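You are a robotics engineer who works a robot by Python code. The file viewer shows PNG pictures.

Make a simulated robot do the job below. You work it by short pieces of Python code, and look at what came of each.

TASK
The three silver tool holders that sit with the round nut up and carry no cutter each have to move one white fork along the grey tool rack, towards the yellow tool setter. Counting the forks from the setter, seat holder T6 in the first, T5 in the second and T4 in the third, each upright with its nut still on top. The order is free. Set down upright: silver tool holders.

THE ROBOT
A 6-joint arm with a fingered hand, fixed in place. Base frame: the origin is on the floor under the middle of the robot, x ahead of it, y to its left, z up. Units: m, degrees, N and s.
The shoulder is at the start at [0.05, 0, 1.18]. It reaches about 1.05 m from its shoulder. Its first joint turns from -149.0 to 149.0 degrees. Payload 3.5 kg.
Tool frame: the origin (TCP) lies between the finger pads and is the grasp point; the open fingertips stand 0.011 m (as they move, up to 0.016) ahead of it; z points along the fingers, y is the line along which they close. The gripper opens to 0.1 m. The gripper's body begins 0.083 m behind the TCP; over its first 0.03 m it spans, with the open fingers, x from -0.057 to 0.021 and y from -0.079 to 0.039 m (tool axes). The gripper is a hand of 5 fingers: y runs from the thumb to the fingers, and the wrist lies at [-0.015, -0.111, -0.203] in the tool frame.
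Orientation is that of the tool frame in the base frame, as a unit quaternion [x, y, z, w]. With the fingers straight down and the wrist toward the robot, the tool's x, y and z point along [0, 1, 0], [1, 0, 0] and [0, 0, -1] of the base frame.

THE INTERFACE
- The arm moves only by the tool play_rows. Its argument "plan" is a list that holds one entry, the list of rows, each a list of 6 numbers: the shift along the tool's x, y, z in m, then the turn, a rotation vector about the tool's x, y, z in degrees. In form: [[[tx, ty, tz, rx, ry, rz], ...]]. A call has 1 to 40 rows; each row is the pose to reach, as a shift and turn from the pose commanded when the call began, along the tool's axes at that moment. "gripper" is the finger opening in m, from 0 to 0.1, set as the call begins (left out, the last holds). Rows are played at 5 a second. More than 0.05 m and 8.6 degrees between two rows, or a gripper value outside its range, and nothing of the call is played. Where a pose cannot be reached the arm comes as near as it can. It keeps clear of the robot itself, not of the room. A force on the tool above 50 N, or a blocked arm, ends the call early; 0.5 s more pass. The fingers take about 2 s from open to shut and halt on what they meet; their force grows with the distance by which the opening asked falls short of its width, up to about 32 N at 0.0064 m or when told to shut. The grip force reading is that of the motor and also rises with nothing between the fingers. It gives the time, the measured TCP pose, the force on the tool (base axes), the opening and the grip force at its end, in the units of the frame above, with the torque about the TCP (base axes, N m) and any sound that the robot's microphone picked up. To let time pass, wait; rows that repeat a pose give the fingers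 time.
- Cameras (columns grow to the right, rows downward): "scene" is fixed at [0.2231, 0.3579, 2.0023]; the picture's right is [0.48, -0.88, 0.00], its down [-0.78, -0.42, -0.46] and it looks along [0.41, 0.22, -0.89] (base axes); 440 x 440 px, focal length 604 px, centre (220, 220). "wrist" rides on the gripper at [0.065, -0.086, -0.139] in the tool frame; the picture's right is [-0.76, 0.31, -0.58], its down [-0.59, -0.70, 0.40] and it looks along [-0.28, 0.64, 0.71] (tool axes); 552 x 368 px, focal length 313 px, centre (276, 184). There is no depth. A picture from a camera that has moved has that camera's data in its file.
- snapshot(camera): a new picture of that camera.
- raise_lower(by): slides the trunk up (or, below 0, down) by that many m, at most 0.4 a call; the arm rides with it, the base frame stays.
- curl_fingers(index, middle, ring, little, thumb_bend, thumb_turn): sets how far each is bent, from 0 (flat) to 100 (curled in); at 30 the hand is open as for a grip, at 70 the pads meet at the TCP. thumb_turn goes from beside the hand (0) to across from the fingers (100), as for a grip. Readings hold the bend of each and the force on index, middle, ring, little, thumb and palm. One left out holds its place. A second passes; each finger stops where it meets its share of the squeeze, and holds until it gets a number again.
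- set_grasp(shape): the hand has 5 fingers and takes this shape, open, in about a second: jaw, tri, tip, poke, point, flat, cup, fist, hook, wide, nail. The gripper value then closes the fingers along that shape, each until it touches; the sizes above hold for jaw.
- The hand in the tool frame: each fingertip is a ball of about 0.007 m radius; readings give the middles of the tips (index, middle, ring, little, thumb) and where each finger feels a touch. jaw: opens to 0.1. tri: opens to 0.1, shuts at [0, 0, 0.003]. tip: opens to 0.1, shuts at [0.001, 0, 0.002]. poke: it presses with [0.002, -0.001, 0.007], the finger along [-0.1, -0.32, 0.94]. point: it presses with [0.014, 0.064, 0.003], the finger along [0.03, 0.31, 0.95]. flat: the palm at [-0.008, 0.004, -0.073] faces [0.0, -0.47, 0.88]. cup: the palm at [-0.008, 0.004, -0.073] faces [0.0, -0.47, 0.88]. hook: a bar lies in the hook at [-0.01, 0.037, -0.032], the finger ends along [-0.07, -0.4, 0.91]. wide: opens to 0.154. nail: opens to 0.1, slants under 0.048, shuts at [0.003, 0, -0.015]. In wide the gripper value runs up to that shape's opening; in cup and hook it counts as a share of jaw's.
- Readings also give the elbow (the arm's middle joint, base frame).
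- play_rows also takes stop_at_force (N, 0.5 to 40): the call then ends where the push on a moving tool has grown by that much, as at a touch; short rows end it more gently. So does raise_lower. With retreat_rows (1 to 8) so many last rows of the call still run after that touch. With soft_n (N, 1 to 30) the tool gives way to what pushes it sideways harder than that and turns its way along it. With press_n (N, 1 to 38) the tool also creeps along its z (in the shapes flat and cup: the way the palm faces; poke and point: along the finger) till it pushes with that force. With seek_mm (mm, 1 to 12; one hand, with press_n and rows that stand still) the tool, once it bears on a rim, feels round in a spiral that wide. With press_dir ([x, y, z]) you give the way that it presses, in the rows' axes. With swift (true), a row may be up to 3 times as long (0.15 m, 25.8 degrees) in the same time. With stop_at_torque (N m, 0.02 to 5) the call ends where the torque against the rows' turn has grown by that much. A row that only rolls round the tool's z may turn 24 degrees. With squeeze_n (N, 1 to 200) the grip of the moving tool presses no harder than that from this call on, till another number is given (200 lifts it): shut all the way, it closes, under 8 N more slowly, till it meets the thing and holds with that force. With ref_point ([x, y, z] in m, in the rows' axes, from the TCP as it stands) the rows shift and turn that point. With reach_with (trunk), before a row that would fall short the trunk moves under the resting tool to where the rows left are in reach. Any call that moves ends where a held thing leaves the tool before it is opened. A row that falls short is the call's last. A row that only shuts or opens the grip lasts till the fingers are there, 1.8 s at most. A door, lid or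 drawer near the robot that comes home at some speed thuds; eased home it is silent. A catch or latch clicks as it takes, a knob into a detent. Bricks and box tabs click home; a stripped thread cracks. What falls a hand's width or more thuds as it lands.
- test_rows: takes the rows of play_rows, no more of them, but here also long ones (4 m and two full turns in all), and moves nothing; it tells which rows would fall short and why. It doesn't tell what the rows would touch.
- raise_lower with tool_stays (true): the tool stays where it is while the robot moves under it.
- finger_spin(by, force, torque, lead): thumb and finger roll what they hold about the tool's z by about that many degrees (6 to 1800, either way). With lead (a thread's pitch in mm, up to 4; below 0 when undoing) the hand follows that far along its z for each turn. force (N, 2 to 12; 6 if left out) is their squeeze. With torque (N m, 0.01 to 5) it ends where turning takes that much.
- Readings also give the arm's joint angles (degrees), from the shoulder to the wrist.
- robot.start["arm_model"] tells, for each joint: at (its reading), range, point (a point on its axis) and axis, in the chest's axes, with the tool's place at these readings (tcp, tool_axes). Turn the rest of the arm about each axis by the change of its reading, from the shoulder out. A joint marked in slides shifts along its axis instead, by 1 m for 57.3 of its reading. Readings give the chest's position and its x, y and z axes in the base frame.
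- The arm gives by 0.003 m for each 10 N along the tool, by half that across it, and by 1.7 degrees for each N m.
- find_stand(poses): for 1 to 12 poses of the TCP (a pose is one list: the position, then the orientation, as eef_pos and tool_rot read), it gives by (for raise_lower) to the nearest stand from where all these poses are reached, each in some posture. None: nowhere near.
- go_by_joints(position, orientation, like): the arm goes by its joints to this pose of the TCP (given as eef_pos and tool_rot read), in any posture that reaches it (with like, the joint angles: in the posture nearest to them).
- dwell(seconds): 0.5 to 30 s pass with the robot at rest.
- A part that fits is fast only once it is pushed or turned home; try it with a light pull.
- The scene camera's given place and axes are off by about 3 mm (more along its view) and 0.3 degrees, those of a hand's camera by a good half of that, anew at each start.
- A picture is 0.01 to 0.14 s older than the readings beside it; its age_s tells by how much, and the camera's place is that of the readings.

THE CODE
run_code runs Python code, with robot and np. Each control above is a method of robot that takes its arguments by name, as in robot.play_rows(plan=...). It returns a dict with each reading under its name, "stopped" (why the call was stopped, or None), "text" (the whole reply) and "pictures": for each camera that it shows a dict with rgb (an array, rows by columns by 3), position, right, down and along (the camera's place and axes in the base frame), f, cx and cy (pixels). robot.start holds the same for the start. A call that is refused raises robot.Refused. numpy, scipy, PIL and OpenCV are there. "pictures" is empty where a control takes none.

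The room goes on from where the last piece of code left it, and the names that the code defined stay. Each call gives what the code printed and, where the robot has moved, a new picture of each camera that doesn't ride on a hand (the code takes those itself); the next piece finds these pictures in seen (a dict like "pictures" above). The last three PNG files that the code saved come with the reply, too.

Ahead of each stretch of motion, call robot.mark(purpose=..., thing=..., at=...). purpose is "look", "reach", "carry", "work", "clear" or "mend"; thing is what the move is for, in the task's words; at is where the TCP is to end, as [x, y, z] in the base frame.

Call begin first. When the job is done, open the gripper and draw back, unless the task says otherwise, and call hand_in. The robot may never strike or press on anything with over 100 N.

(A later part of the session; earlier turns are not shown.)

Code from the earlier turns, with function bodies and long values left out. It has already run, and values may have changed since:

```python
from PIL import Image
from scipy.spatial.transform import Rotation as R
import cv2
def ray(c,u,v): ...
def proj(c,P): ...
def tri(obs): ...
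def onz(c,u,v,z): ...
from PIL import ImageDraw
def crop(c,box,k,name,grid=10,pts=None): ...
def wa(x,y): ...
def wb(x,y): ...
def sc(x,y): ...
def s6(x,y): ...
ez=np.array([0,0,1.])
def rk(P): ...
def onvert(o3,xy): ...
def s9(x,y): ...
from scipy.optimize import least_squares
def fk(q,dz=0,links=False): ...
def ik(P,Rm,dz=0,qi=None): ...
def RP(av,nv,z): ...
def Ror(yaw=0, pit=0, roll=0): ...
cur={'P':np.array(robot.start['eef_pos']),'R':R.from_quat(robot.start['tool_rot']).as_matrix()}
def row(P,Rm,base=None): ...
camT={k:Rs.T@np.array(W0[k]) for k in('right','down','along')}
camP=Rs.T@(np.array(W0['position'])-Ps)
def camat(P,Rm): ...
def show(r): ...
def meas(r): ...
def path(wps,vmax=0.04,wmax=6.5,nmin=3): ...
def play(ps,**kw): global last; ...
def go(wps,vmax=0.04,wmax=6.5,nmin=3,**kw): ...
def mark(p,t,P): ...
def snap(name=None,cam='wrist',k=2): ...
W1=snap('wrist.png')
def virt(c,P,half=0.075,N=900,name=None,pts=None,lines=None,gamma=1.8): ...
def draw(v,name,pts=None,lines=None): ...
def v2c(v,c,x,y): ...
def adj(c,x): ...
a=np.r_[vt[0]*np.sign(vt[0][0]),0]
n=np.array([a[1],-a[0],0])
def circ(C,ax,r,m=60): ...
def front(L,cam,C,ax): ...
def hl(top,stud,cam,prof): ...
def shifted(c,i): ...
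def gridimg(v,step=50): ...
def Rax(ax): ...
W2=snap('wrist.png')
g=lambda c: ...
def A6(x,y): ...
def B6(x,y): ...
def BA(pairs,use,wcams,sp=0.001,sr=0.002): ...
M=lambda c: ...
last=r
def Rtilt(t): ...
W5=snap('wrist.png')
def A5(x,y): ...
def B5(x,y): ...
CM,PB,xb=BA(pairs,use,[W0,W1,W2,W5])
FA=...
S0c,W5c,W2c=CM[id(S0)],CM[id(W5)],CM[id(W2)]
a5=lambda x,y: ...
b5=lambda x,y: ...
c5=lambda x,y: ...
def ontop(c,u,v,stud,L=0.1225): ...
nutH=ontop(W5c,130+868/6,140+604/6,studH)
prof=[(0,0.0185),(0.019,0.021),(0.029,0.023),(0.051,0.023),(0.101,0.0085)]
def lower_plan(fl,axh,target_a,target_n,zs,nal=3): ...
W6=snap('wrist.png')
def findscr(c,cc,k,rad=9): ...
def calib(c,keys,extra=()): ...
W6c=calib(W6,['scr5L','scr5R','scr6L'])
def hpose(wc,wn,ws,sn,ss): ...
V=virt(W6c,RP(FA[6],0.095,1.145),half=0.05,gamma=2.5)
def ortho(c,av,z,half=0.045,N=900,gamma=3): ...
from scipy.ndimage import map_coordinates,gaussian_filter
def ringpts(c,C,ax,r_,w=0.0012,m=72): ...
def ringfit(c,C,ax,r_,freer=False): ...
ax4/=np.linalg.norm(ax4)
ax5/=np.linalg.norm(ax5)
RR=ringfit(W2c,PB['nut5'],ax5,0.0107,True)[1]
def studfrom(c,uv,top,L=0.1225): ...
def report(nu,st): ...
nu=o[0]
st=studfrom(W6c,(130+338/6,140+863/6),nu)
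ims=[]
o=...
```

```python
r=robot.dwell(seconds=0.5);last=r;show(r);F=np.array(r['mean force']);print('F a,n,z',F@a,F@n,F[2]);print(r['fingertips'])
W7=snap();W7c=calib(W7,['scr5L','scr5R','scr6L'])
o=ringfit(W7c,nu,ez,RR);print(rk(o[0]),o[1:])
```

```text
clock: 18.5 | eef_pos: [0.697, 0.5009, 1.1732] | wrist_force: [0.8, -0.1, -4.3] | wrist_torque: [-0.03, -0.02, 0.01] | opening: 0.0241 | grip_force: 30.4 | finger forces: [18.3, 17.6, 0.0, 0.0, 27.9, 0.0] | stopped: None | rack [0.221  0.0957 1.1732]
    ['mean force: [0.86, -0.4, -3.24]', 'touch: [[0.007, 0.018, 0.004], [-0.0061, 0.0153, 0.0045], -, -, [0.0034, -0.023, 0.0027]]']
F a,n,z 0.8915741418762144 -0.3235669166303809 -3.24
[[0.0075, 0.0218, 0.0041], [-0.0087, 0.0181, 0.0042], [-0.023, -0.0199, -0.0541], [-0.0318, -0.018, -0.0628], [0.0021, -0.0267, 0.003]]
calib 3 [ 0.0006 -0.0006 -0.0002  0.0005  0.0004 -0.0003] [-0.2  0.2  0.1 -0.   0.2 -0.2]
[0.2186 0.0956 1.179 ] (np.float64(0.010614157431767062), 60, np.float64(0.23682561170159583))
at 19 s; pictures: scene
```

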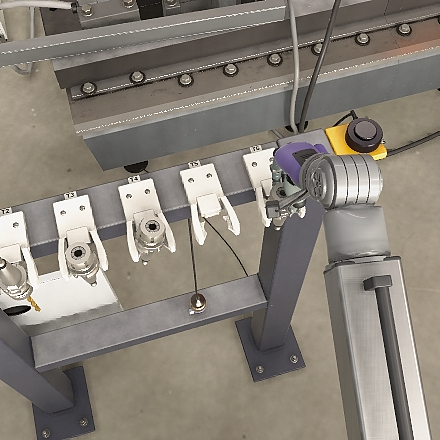

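```python
Pm,Rm=meas(last);print(Rm.T@(np.array(W7['position'])-Pm),camP)
cur['P'],cur['R']=Pm,Rm
mark('work','holder T6: press into the first fork',Pm+0.0015*a-0.002*ez)
r=play([(Pm+0.0008*a,Rm),(Pm+0.0015*a,Rm),(Pm+0.0015*a,Rm),(Pm+0.0015*a,Rm),(Pm+0.0015*a,Rm)],press_n=4)
W8=snap('wrist.png');W8c=calib(W8,['scr5L','scr5R','scr6L'])
o=ringfit(W8c,nu+0.0015*a-0.001*ez,ez,RR);print(rk(o[0]),o[1:]);print(r['fingertips'])
crop(W8,(130,140,330,340),6,'a.png')
```

```text
[ 0.0636 -0.0848 -0.1363] [ 0.0659 -0.0828 -0.1396]
clock: 19.8 | eef_pos: [0.6992, 0.4993, 1.1719] | wrist_force: [-1.0, 0.0, -1.1] | wrist_torque: [-0.01, -0.06, -0.02] | opening: 0.0234 | grip_force: 30.5 | finger forces: [15.6, 14.1, 0.1, 0.1, 28.2, 0.1] | stopped: None | rack [0.2237 0.0952 1.1719]
    ['mean force: [0.13, 0.6, -1.32]', 'touch: [[0.01, 0.0169, 0.0046], [-0.0052, 0.0149, 0.004], -, -, [0.0011, -0.0237, 0.0027]]', "joints allow a turn about the tool's z of: [90.0, -50.0]"]
calib 3 [ 0.0007 -0.0005  0.0009  0.0002  0.0007 -0.0004] [ 0.1  0.5 -0.  -0.2  0.1 -0.4]
[0.2197 0.0965 1.1797] (np.float64(0.010614157431767062), 57, np.float64(0.18418155527872737))
[[0.0117, 0.0208, 0.0035], [-0.0073, 0.0189, 0.0042], [-0.023, -0.0199, -0.0541], [-0.0318, -0.018, -0.0628], [-0.0009, -0.0274, 0.003]]
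at 20 s; pictures: scene, wrist.png, a.png
```

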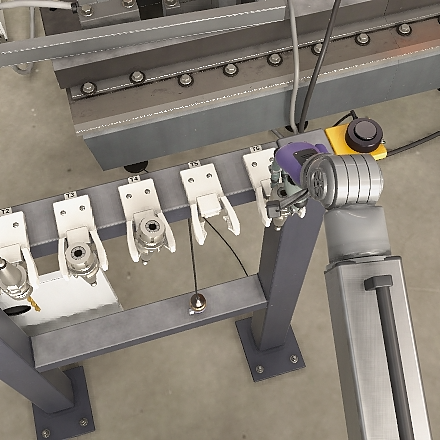

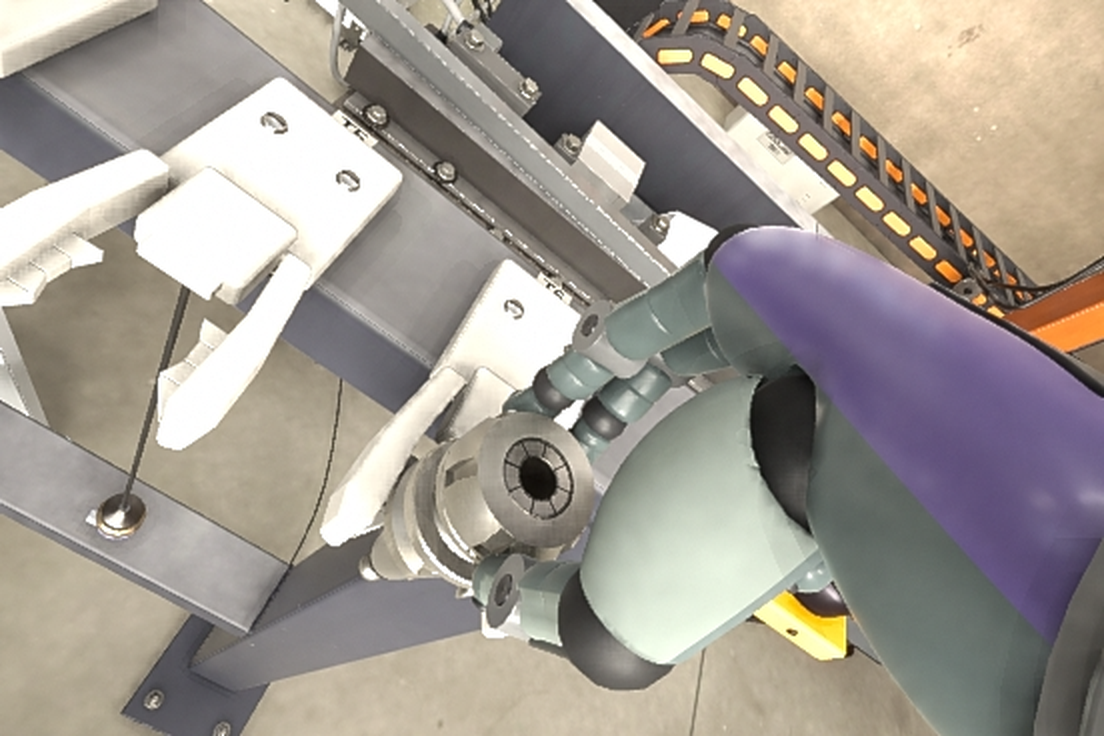

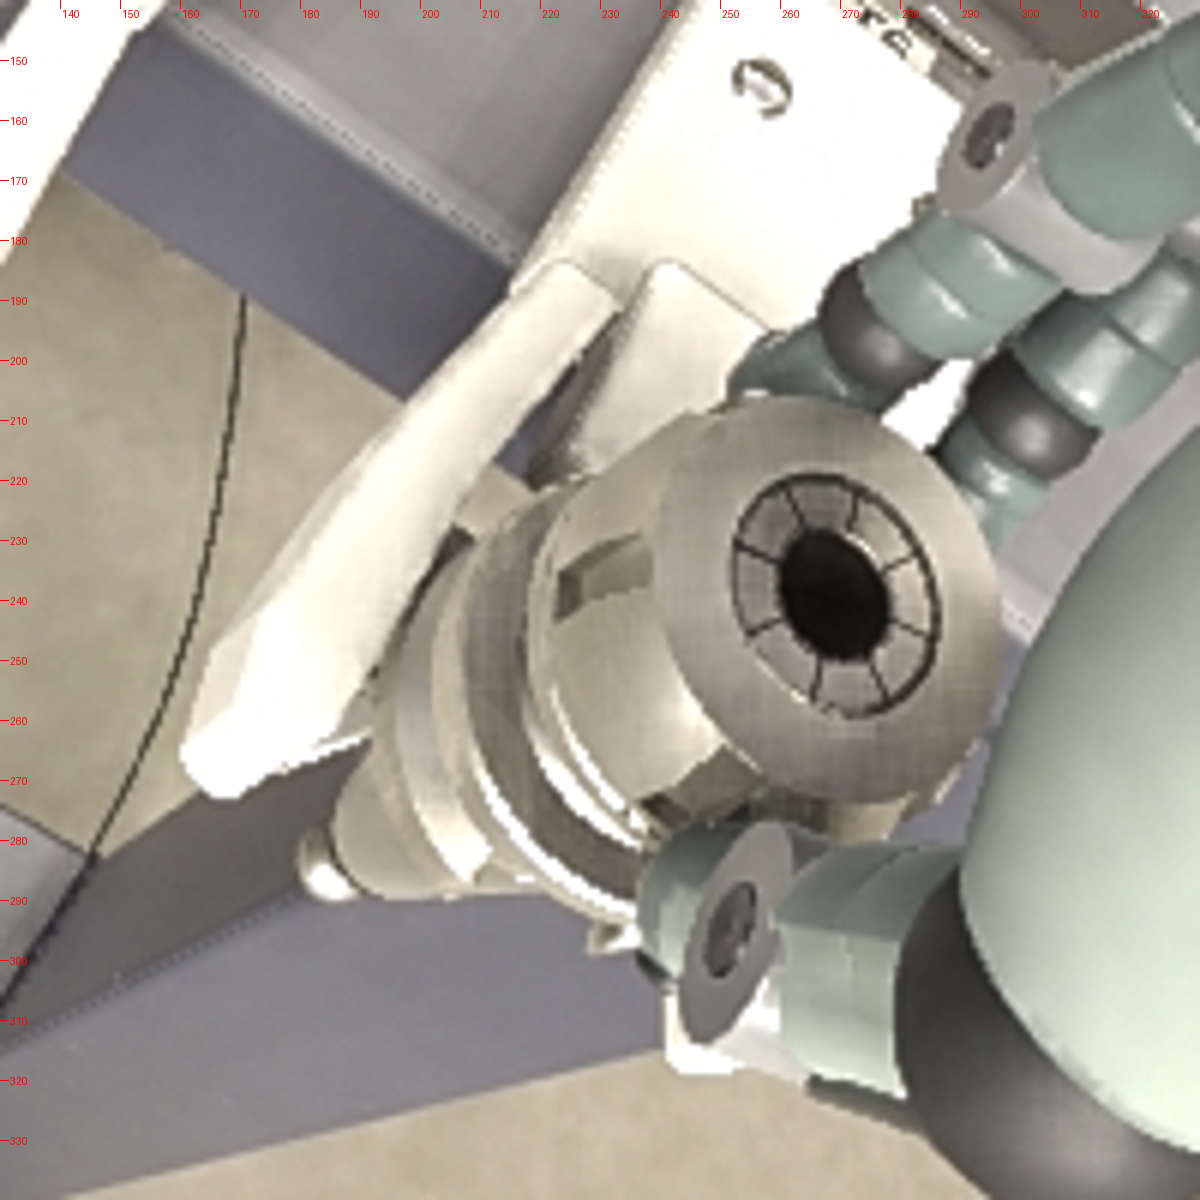

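```python
cur['P'],cur['R']=meas(last)
mark('clear','holder T6',cur['P'])
r=play([(cur['P'],cur['R'])]*3,gripper=0.07)
print(r['fingertips'])
W9=snap('wrist.png');W9c=calib(W9,['scr5L','scr5R','scr6L'])
o=ringfit(W9c,o[0],ez,RR);print(rk(o[0]),o[1:])
crop(W9,(130,140,330,340),6,'a.png')
```

```text
clock: 22.1 | eef_pos: [0.6977, 0.4997, 1.1707] | wrist_force: [0.1, 0.5, 0.2] | wrist_torque: [0.01, -0.01, 0.02] | opening: 0.0703 | grip_force: 0.0 | finger forces: [0.0, 0.0, 0.1, 0.0, 0.1, 0.1] | stopped: None | rack [0.2224 0.096  1.1707]
    ['mean force: [0.08, 0.18, 0.15]', "joints allow a turn about the tool's z of: [90.0, -50.0]"]
[[0.0089, 0.0425, 0.0039], [-0.0081, 0.0409, 0.0043], [-0.0238, -0.0164, -0.0408], [-0.0328, -0.0168, -0.0483], [-0.0001, -0.0431, 0.0027]]
calib 3 [ 0.0012  0.0001  0.0001  0.      0.0007 -0.0001] [-0.2  0.1  0.3 -0.   0.1 -0. ]
[0.22   0.0963 1.1788] (np.float64(0.010614157431767062), 63, np.float64(0.2841602093907452))
at 22 s; pictures: scene, wrist.png, a.png
```

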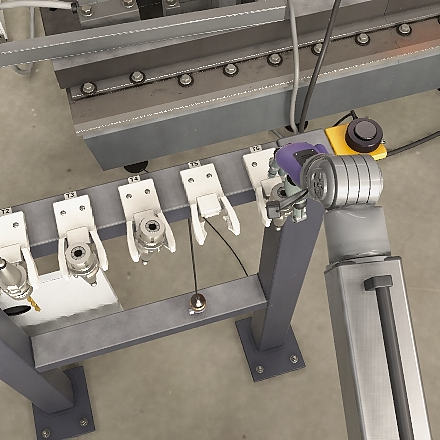

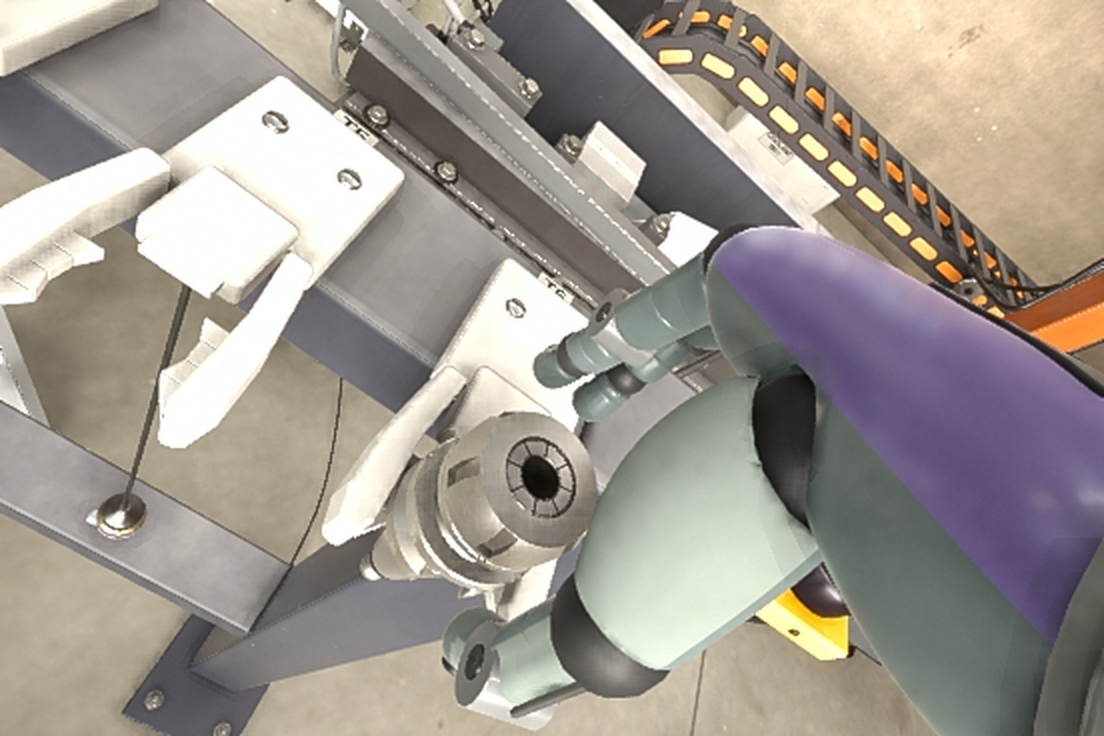

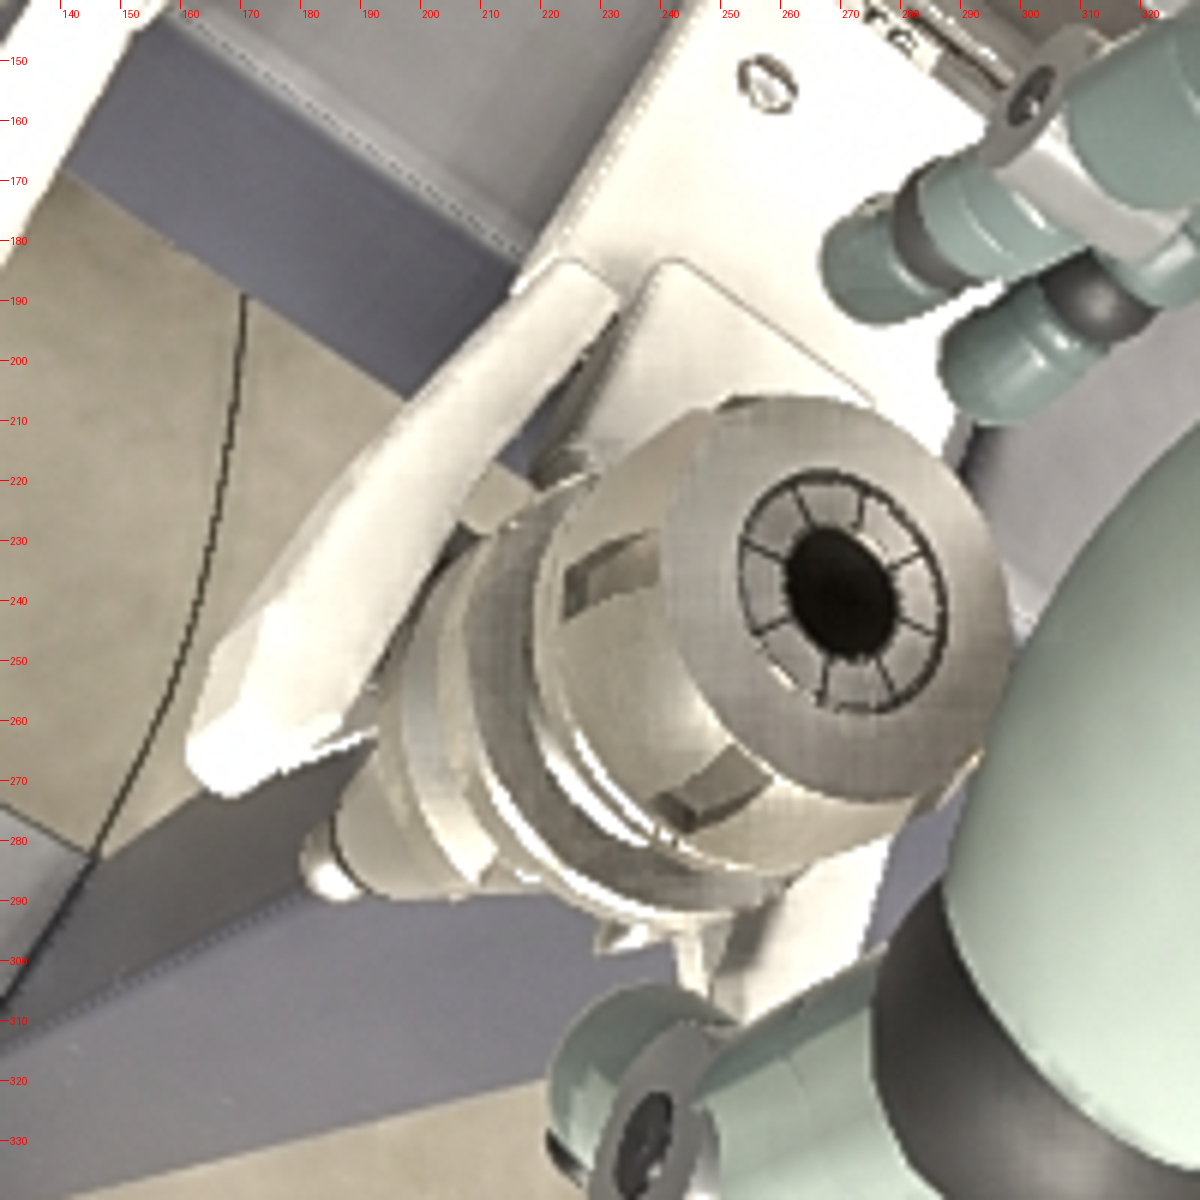

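```python
nut6=o[0];st6=studfrom(W9c,(130+338/6,140+865/6),nut6);report(nut6,st6)
cur['P'],cur['R']=meas(last)
G4=PB['nut4']-0.0085*ax4-0.001*n;R4=Rax(ax4)
wp=[(RP(0.219,0.096,1.194),Rtilt(1.5)),(RP(0.17,0.096,1.212),Rtilt(4)),(RP(0.06,0.096,1.212),Rtilt(10)),(G4+0.022*ax4,R4),(G4,R4)]
ps=path(wp,vmax=0.03)
for p,_ in ps: print(rk(p))
mark('reach','holder T5 (now in the third fork)',G4)
r=play(ps)
print(rk(G4))
W10=snap('wrist.png');W10c=calib(W10,['scr3L','scr3R','scr4L'])
def intool(P,c,cc):
    pc=M(cc).T@(P-cc['position']);c0=adj(c,xb[6:12])
    Mt=np.stack([camT['right'],camT['down'],camT['along']],1)
    return np.array([0.065,-0.086,-0.139])+Mt@(xb[6:9]+R.from_rotvec(xb[9:12]).apply(pc))
o=ringfit(W10c,PB['nut4'],ax4,RR);print(rk(o[0]),o[1:],intool(o[0],W10,W10c))
print('first grasp',intool(PB['nut5'],W2,W2c))
```

```text
nut [0.22   0.0963 1.1788] stud [0.2198 0.0976 1.0563] tilt a,n 0.12 -0.59 flange [0.2199 0.0968 1.1278]
[0.222  0.096  1.1793]
[0.219  0.096  1.1941]
[0.2003 0.096  1.2062]
[0.1697 0.096  1.212 ]
[0.1427 0.096  1.212 ]
[0.115 0.096 1.212]
[0.0874 0.096  1.212 ]
[0.0604 0.096  1.212 ]
[0.0304 0.0956 1.2064]
[0.0102 0.0953 1.1944]
[0.0056 0.0953 1.1804]
[0.0049 0.0954 1.172 ]
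clock: 25.6 | eef_pos: [0.5449, 0.6542, 1.1718] | wrist_force: [-0.5, 0.5, -0.1] | wrist_torque: [-0.06, 0.0, 0.02] | opening: 0.0703 | grip_force: 0.1 | finger forces: [0.0, 0.0, 0.1, 0.0, 0.1, 0.0] | stopped: None | rack [0.0051 0.0944 1.1718]
    ["joints allow a turn about the tool's z of: [70.0, -70.0]"]
[0.0049 0.0954 1.172 ]
calib 3 [-0.     -0.0007 -0.0005  0.0005 -0.0001 -0.0001] [-0.  -0.1 -0.2  0.2  0.2 -0.1]
[0.0068 0.0964 1.1813] (np.float64(0.010614157431767062), 63, np.float64(0.2197758908114087)) [ 0.0014 -0.0026 -0.0087]
first grasp [ 0.0011 -0.0008 -0.006 ]
at 26 s; pictures: scene, wrist.png
```

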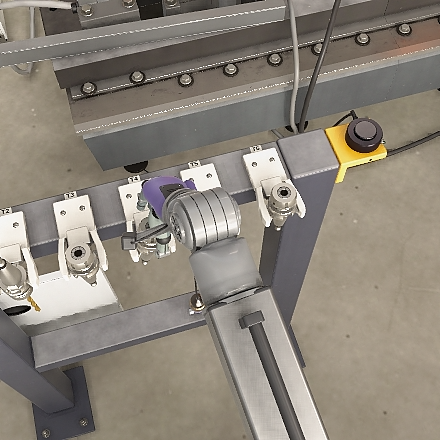

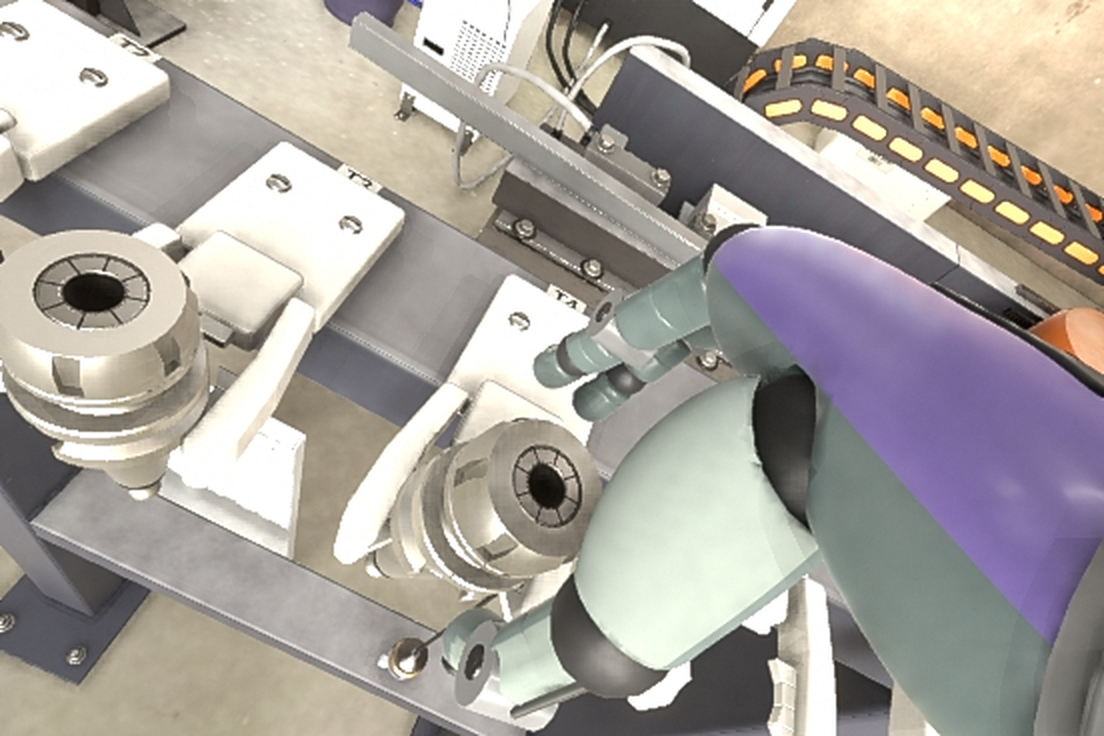

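```python
r=play([(cur['P'],cur['R'])]*8,gripper=0.0,squeeze_n=30)
print(r['fingertips'])
W11=snap('wrist.png')
```

```text
clock: 29.2 | eef_pos: [0.5462, 0.6523, 1.1727] | wrist_force: [3.0, -4.8, 1.8] | wrist_torque: [-0.01, -0.06, -0.02] | opening: 0.0239 | grip_force: 29.7 | finger forces: [7.7, 24.6, 0.0, 0.1, 29.2, 0.0] | stopped: None | rack [0.0074 0.0948 1.1727]
    ['mean force: [1.07, -1.57, 0.87]', 'touch: [[0.0064, 0.0186, 0.0027], [-0.0075, 0.0147, 0.0058], -, -, [0.0024, -0.0234, 0.0027]]', "joints allow a turn about the tool's z of: [70.0, -70.0]"]
[[0.0075, 0.0232, 0.0038], [-0.009, 0.0169, 0.0065], [-0.0233, -0.0199, -0.0548], [-0.0316, -0.0162, -0.0625], [0.0007, -0.0265, 0.004]]
at 29 s; pictures: scene, wrist.png
```

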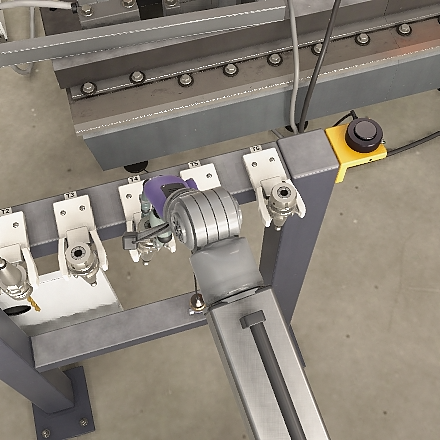

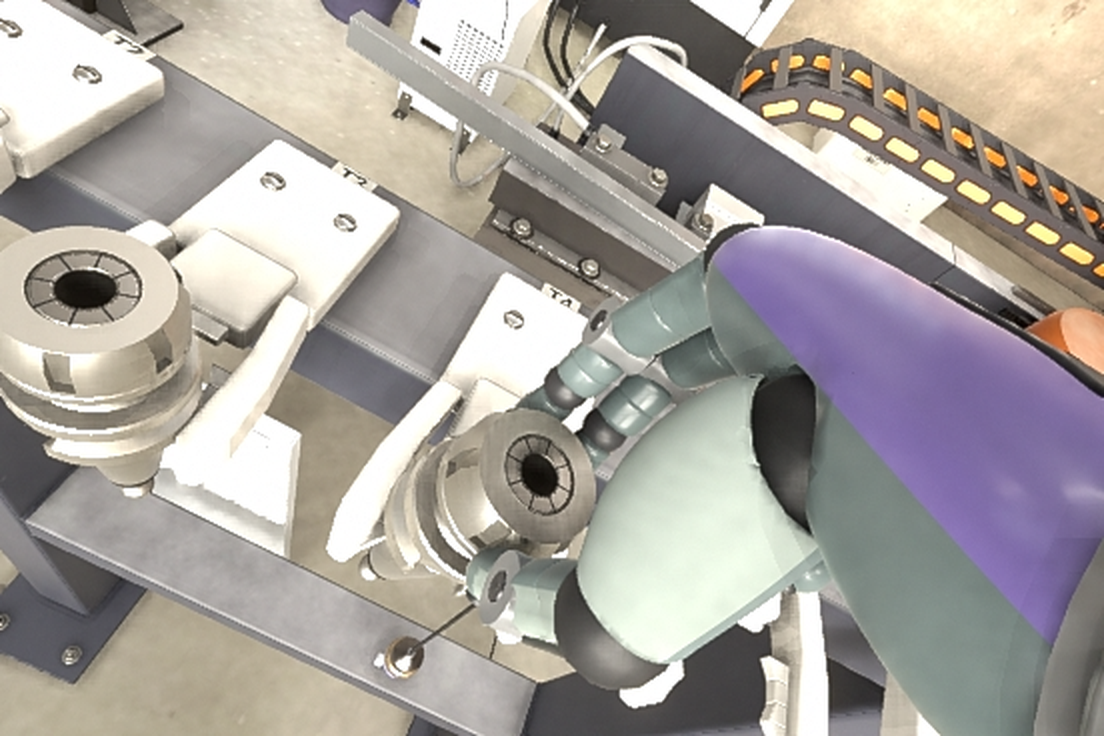

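```python
Pg=cur['P'].copy();Rgr=cur['R'].copy()
mark('carry','holder T5',RP(FA[5],0.096,1.171))
r=play([(Pg+ax4*d_+0.001*a,Rgr) for d_ in(0.004,0.009,0.014)],stop_at_force=16)
print(r['fingertips'],rk(cur['P']))
W12=snap('wrist.png');W12c=calib(W12,['scr3L','scr3R','scr4L'])
crop(W12,(130,140,330,340),6,'a.png')
```

```text
clock: 30.3 | eef_pos: [0.5486, 0.6516, 1.1865] | wrist_force: [-0.3, 0.2, -5.2] | wrist_torque: [-0.04, -0.04, 0.0] | opening: 0.0229 | grip_force: 29.8 | finger forces: [8.2, 21.8, 0.0, 0.2, 27.1, 0.0] | stopped: None | rack [0.0095 0.0936 1.1865]
    ['touch: [[0.008, 0.0185, 0.0036], [-0.0062, 0.0135, 0.0056], -, -, [0.0022, -0.0222, 0.0027]]', "joints allow a turn about the tool's z of: [70.0, -70.0]"]
[[0.0085, 0.0225, 0.0039], [-0.009, 0.0169, 0.0065], [-0.0236, -0.0189, -0.0549], [-0.0316, -0.0162, -0.0625], [0.0007, -0.0265, 0.004]] [0.0089 0.0953 1.1857]
calib 3 [ 0.0012 -0.     -0.0005  0.      0.0006  0.0004] [ 0.  -0.2 -0.2 -0.1  0.3  0.3]
at 30 s; pictures: scene, wrist.png, a.png
```

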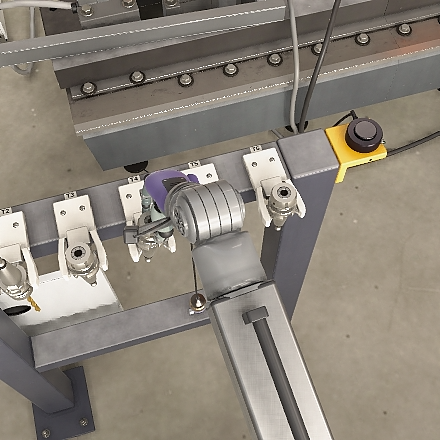

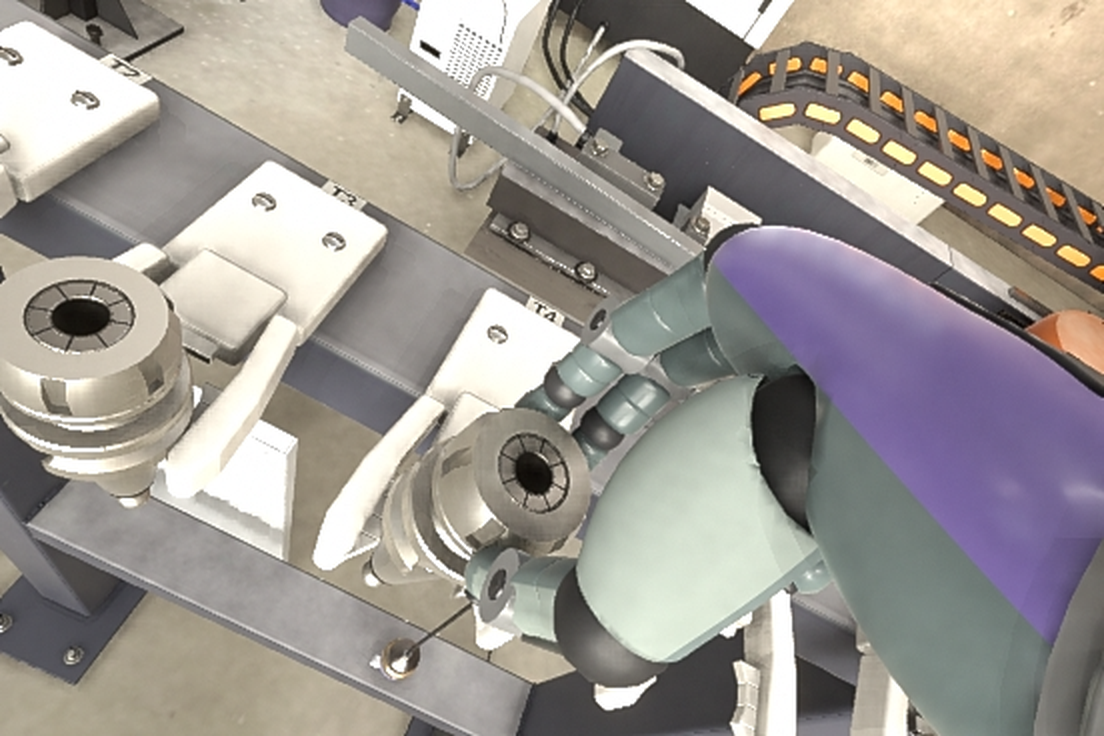

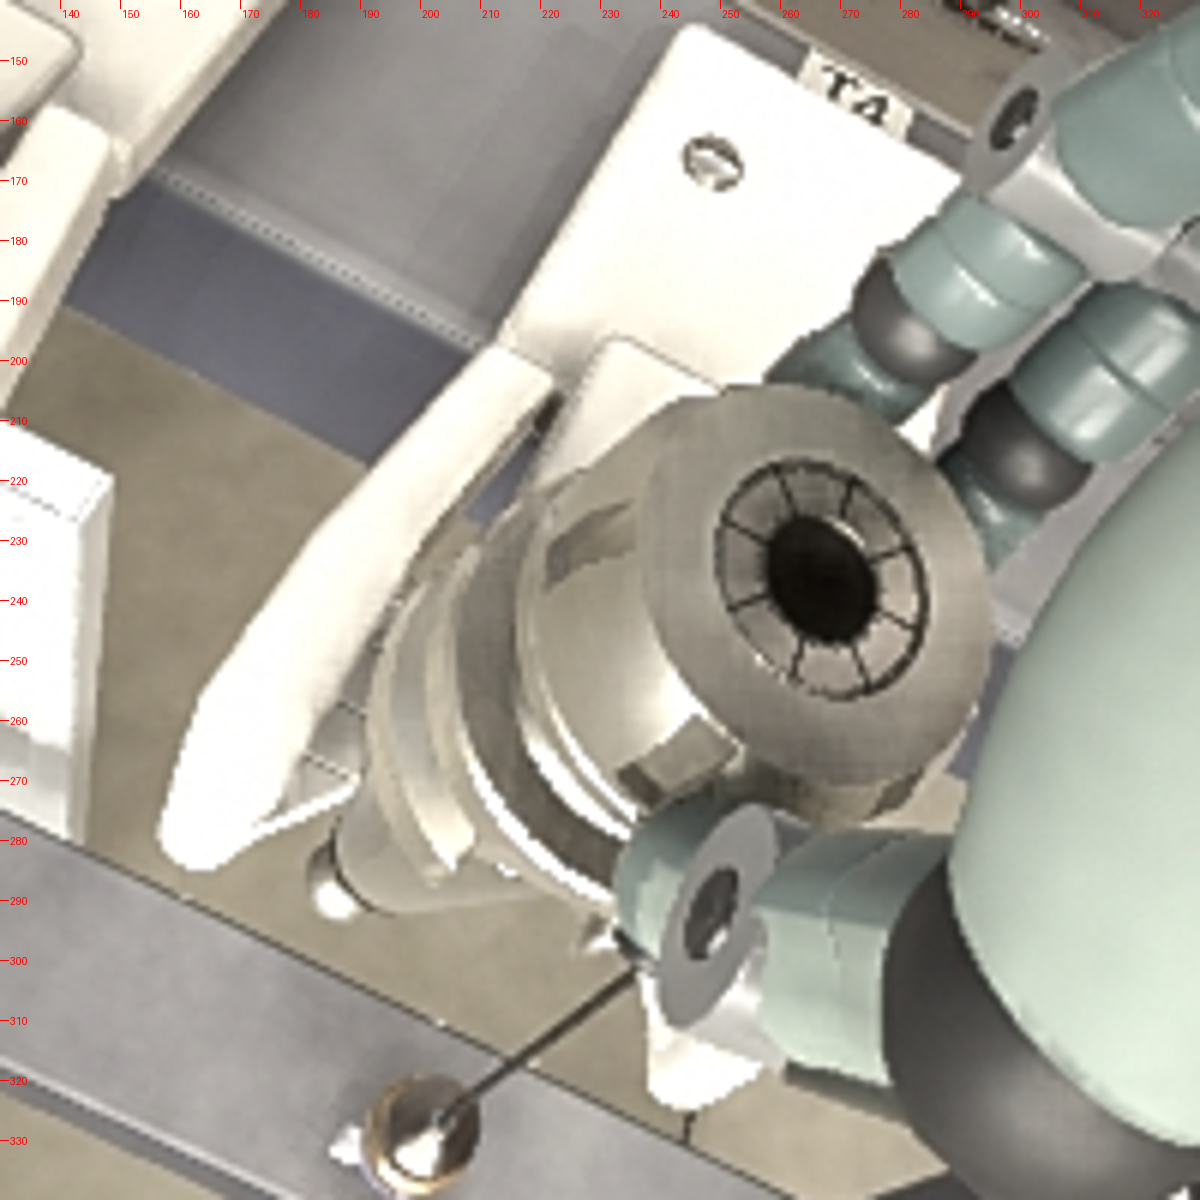

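```python
def inhand(W,Wc,nutpx,studpx,ax,dist=0.169):
    o_,d_=ray(Wc,*nutpx);C=o_+d_*dist
    o=ringfit(Wc,C,ax,RR);nu=o[0];st=studfrom(Wc,studpx,nu);print(o[1:],'tool',intool(nu,W,Wc),intool(st,W,Wc));d,fl=report(nu,st);return nu,st,d,fl
nu,st,d,fl=inhand(W12,W12c,(130+821/6,140+579/6),(130+342/6,140+885/6),ax4)
def carry_wps(d,fl,a0,a1,n1=0.096,zend=1.155):
    # waypoints for the flange's bottom; the hand follows rigidly
    rv=np.cross(d,ez);rv=rv/np.linalg.norm(rv)*np.arcsin(np.linalg.norm(rv));P0,R0=cur['P'].copy(),cur['R'].copy();f0=rk(fl)
    def at(s,av,nv,z): Q=R.from_rotvec(rv*s).as_matrix();return (RP(av,nv,z)+Q@(P0-fl),Q@R0)
    return [at(0.55,a0+0.002,f0[1],1.186),at(0.88,a0+0.008,(f0[1]+n1)/2,1.225),at(1,(a0+a1)/2+0.003,n1,1.239),at(1,a1-0.004,n1,1.225),at(1,a1,n1,1.195),at(1,a1,n1,zend)]
ps=path(carry_wps(d,fl,FA[4],FA[5]),vmax=0.022)
stl=cur['R'].T@(st-cur['P'])
for p,r_ in ps: print(rk(p),rk(p+r_@stl))
```

```text
(np.float64(0.010614157431767062), 45, np.float64(0.2937317408619234)) tool [ 0.0064 -0.0016 -0.0086] [-0.0001 -0.0053  0.1137]
nut [0.0069 0.0946 1.1955] stud [-0.0128  0.099   1.0747] tilt a,n 9.25 -2.1 flange [-0.0013  0.0964  1.1452]
[0.0087 0.0955 1.1901] [-0.0118  0.0988  1.0789]
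[0.0084 0.0957 1.1994] [-0.0097  0.0985  1.0878]
[0.0082 0.096  1.2137] [-0.0064  0.098   1.1015]
[0.0082 0.0962 1.2327] [-0.0026  0.0974  1.1201]
[0.0098 0.0964 1.2551] [0.0023 0.0968 1.1422]
[0.0135 0.0964 1.2687] [0.008  0.0964 1.1557]
[0.0305 0.0964 1.2762] [0.0262 0.0962 1.1631]
[0.0539 0.0964 1.2803] [0.0503 0.096  1.1672]
[0.0753 0.0964 1.2792] [0.0717 0.096  1.1661]
[0.0975 0.0964 1.2733] [0.0938 0.096  1.1603]
[0.108  0.0964 1.2643] [0.1044 0.096  1.1512]
[0.1109 0.0964 1.2439] [0.1073 0.096  1.1308]
[0.1112 0.0964 1.2246] [0.1076 0.096  1.1115]
[0.1112 0.0964 1.2104] [0.1076 0.096  1.0973]
[0.1112 0.0964 1.201 ] [0.1076 0.096  1.0879]
[0.1112 0.0964 1.1966] [0.1076 0.096  1.0835]
at 30 s; pictures: none, as the robot has not moved
```

```python
r=play(ps)
print(r['fingertips'])
W13=snap('wrist.png');W13c=calib(W13,['scr4L','scr4R','scr5L'])
crop(W13,(130,140,330,340),6,'a.png')
```

```text
clock: 34.5 | eef_pos: [0.6203, 0.5778, 1.1973] | wrist_force: [0.1, 0.3, -5.5] | wrist_torque: [-0.01, -0.02, 0.04] | opening: 0.0232 | grip_force: 29.4 | finger forces: [6.0, 22.2, 0.0, 0.0, 26.9, 0.1] | stopped: None | rack [0.1124 0.0953 1.1973]
    ['touch: [[0.0077, 0.0177, 0.0022], [-0.0063, 0.0141, 0.0059], -, -, [0.0014, -0.0224, 0.0027]]', "joints allow a turn about the tool's z of: [80.0, -60.0]"]
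[[0.0073, 0.0232, 0.0039], [-0.0086, 0.0172, 0.0056], [-0.0236, -0.0189, -0.0549], [-0.0316, -0.0162, -0.0625], [0.0, -0.027, 0.0036]]
calib 3 [ 0.0009  0.0001  0.0003  0.      0.0006 -0.0004] [-0.2  0.1  0.2  0.2  0.2 -0.3]
at 35 s; pictures: scene, wrist.png, a.png
```

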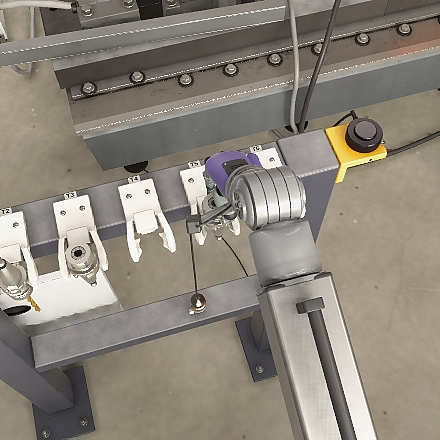

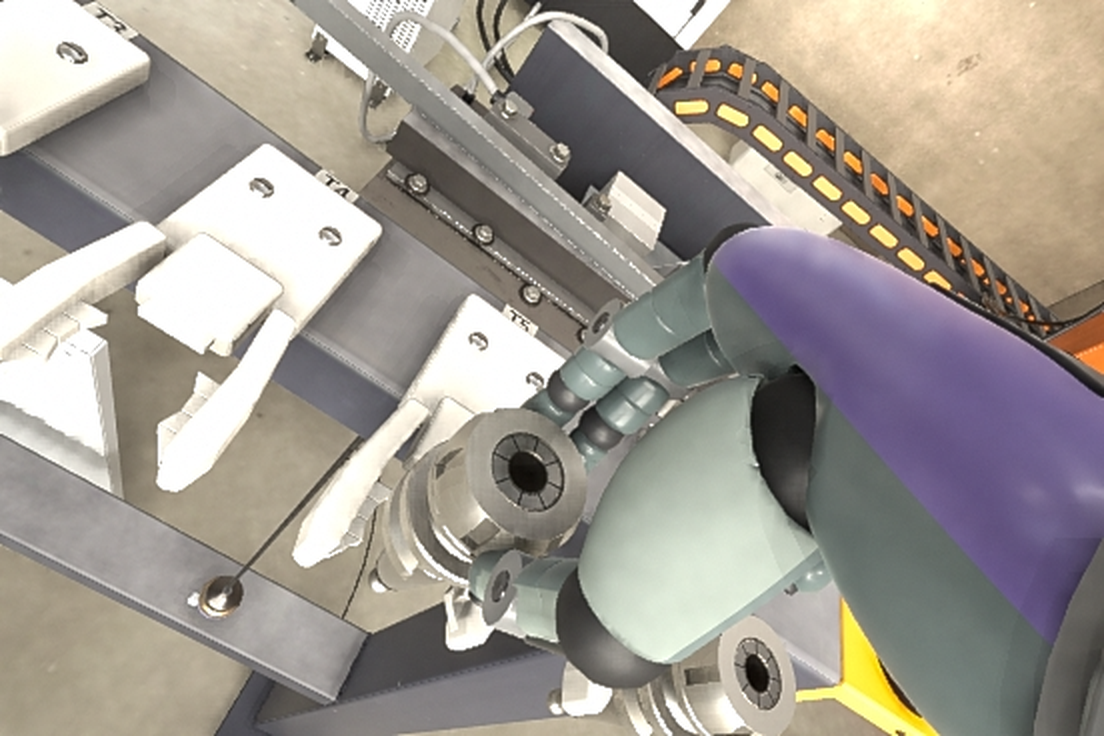

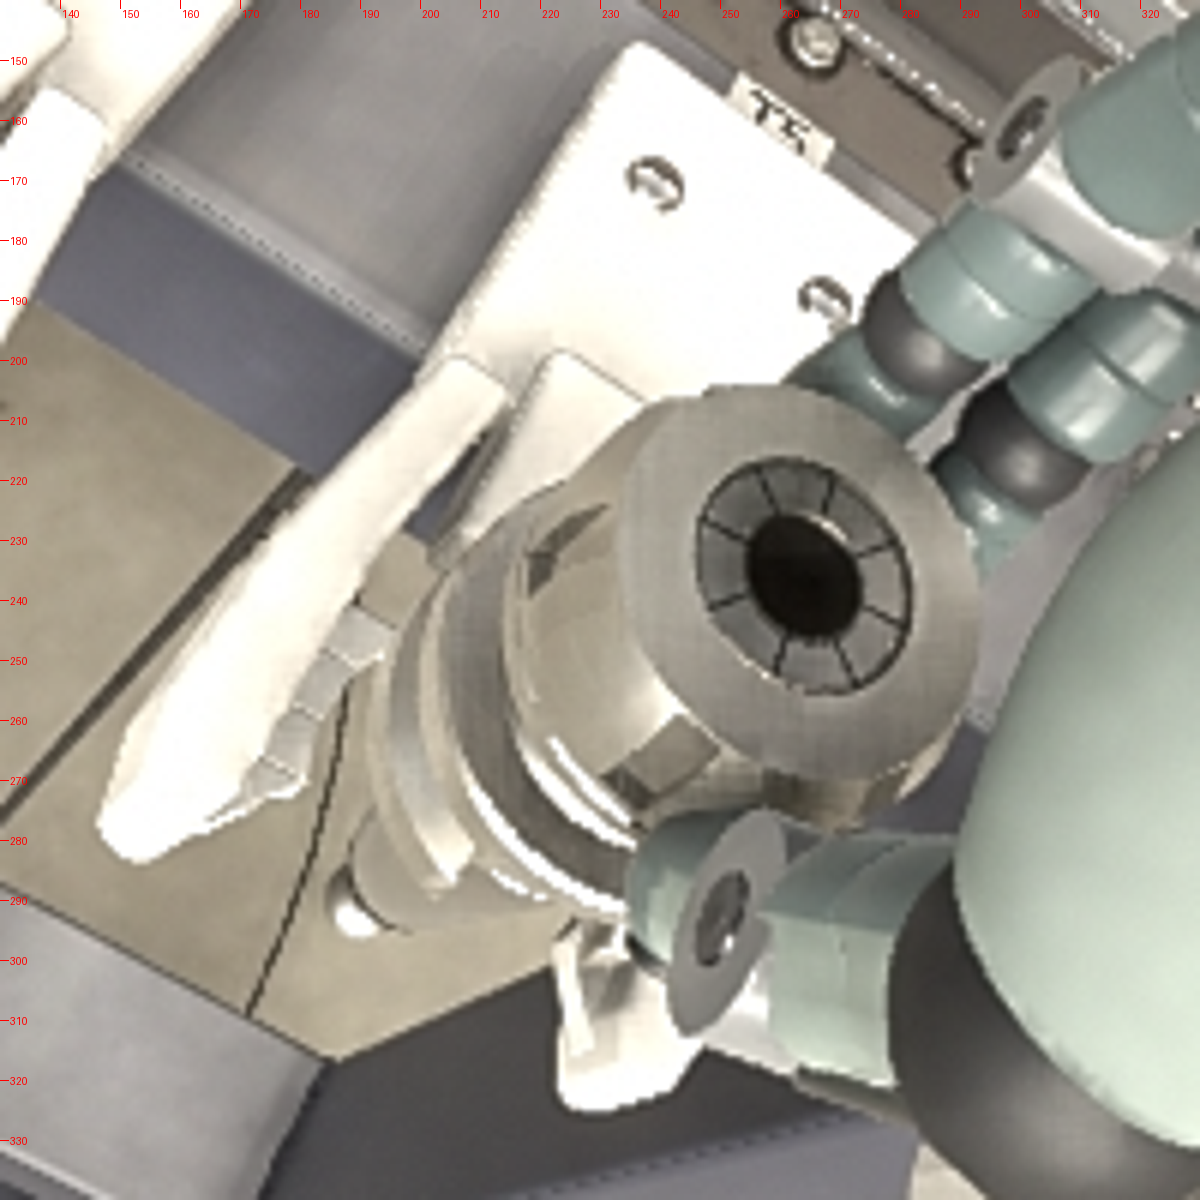

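```python
nu,st,d,fl=inhand(W13,W13c,(130+804/6,140+577/6),(130+364/6,140+903/6),ez,dist=0.167)
V=virt(W13c,RP(FA[5],0.095,1.165),half=0.055,gamma=1.5);draw(V,'a.png',lines=hl(nu,st,V,prof),pts=[nu,st])
s=dict(S0c);s['rgb']=seen['scene']['rgb']
V=virt(s,RP(FA[5],0.095,1.15),half=0.07,gamma=1.5);draw(V,'b.png',lines=hl(nu,st,V,prof),pts=[nu,st])
```

```text
(np.float64(0.010614157431767062), 39, np.float64(0.22542642284296416)) tool [ 0.0081 -0.0024 -0.0086] [-0.0038 -0.0061  0.1133]
nut [0.1058 0.0978 1.2062] stud [0.1116 0.0977 1.0839] tilt a,n -2.72 0.08 flange [0.1082 0.0978 1.1553]
at 35 s; pictures: a.png, b.png
```

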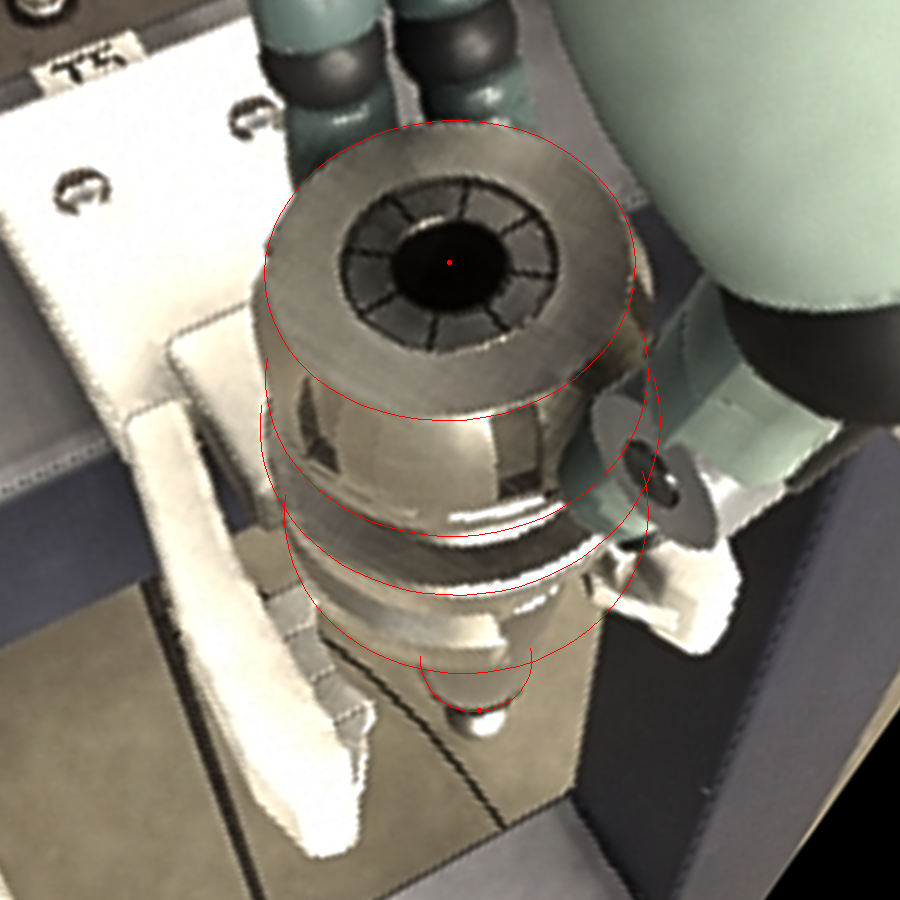

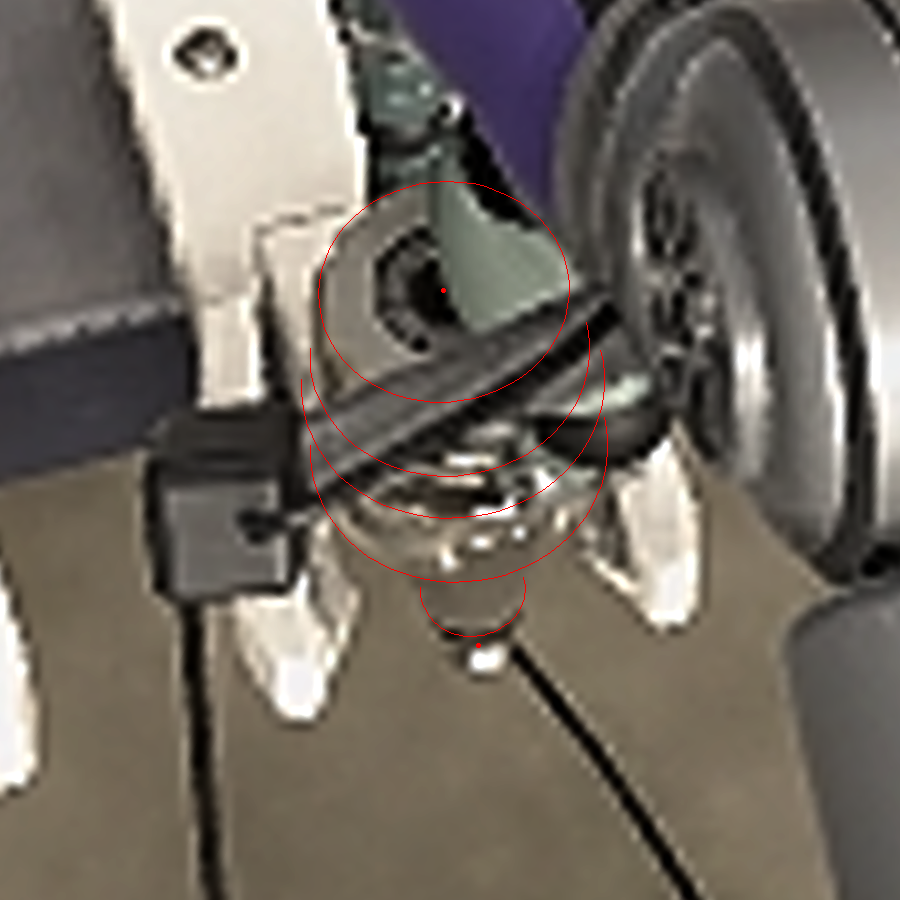

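```python
ps=lower_plan(fl,d,FA[5]+0.0003,0.096,[1.151,1.146,1.142,1.1385,1.1355,1.133,1.131,1.1295,1.128,1.1268,1.1258,1.125],nal=3)
r=play(ps,stop_at_force=6)
print(r['fingertips'])
W14=snap('wrist.png');W14c=calib(W14,['scr4L','scr4R','scr5L'])
crop(W14,(130,140,330,340),6,'a.png')
```

```text
clock: 37.2 | eef_pos: [0.624, 0.5763, 1.1752] | wrist_force: [3.1, -1.2, 1.8] | wrist_torque: [0.04, 0.02, -0.11] | opening: 0.0164 | grip_force: 30.3 | finger forces: [4.7, 0.1, 0.1, 0.0, 0.1, 0.0] | stopped: stopped in row 11: the force on the tool changed by as much as was asked; the commanded pose now lies on the row's line, as far along as the tool got | rack [0.1161 0.0938 1.1752]
    ['touch: [[0.0097, 0.0122, 0.0018], -, -, -, -]', "joints allow a turn about the tool's z of: [80.0, -60.0]", "stopped in row 11: the force on the tool changed by as much as was asked; the commanded pose now lies on the row's line, as far along as the tool got"]
[[0.007, 0.0158, 0.0021], [-0.0107, -0.0123, -0.0099], [-0.0236, -0.0189, -0.0549], [-0.0316, -0.0162, -0.0625], [0.003, 0.0073, -0.0105]]
calib 3 [ 0.0012 -0.0002  0.0003  0.0001  0.0008  0.    ] [ 0.1  0.  -0.   0.1  0.1 -0.1]
at 38 s; pictures: scene, wrist.png, a.png
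```

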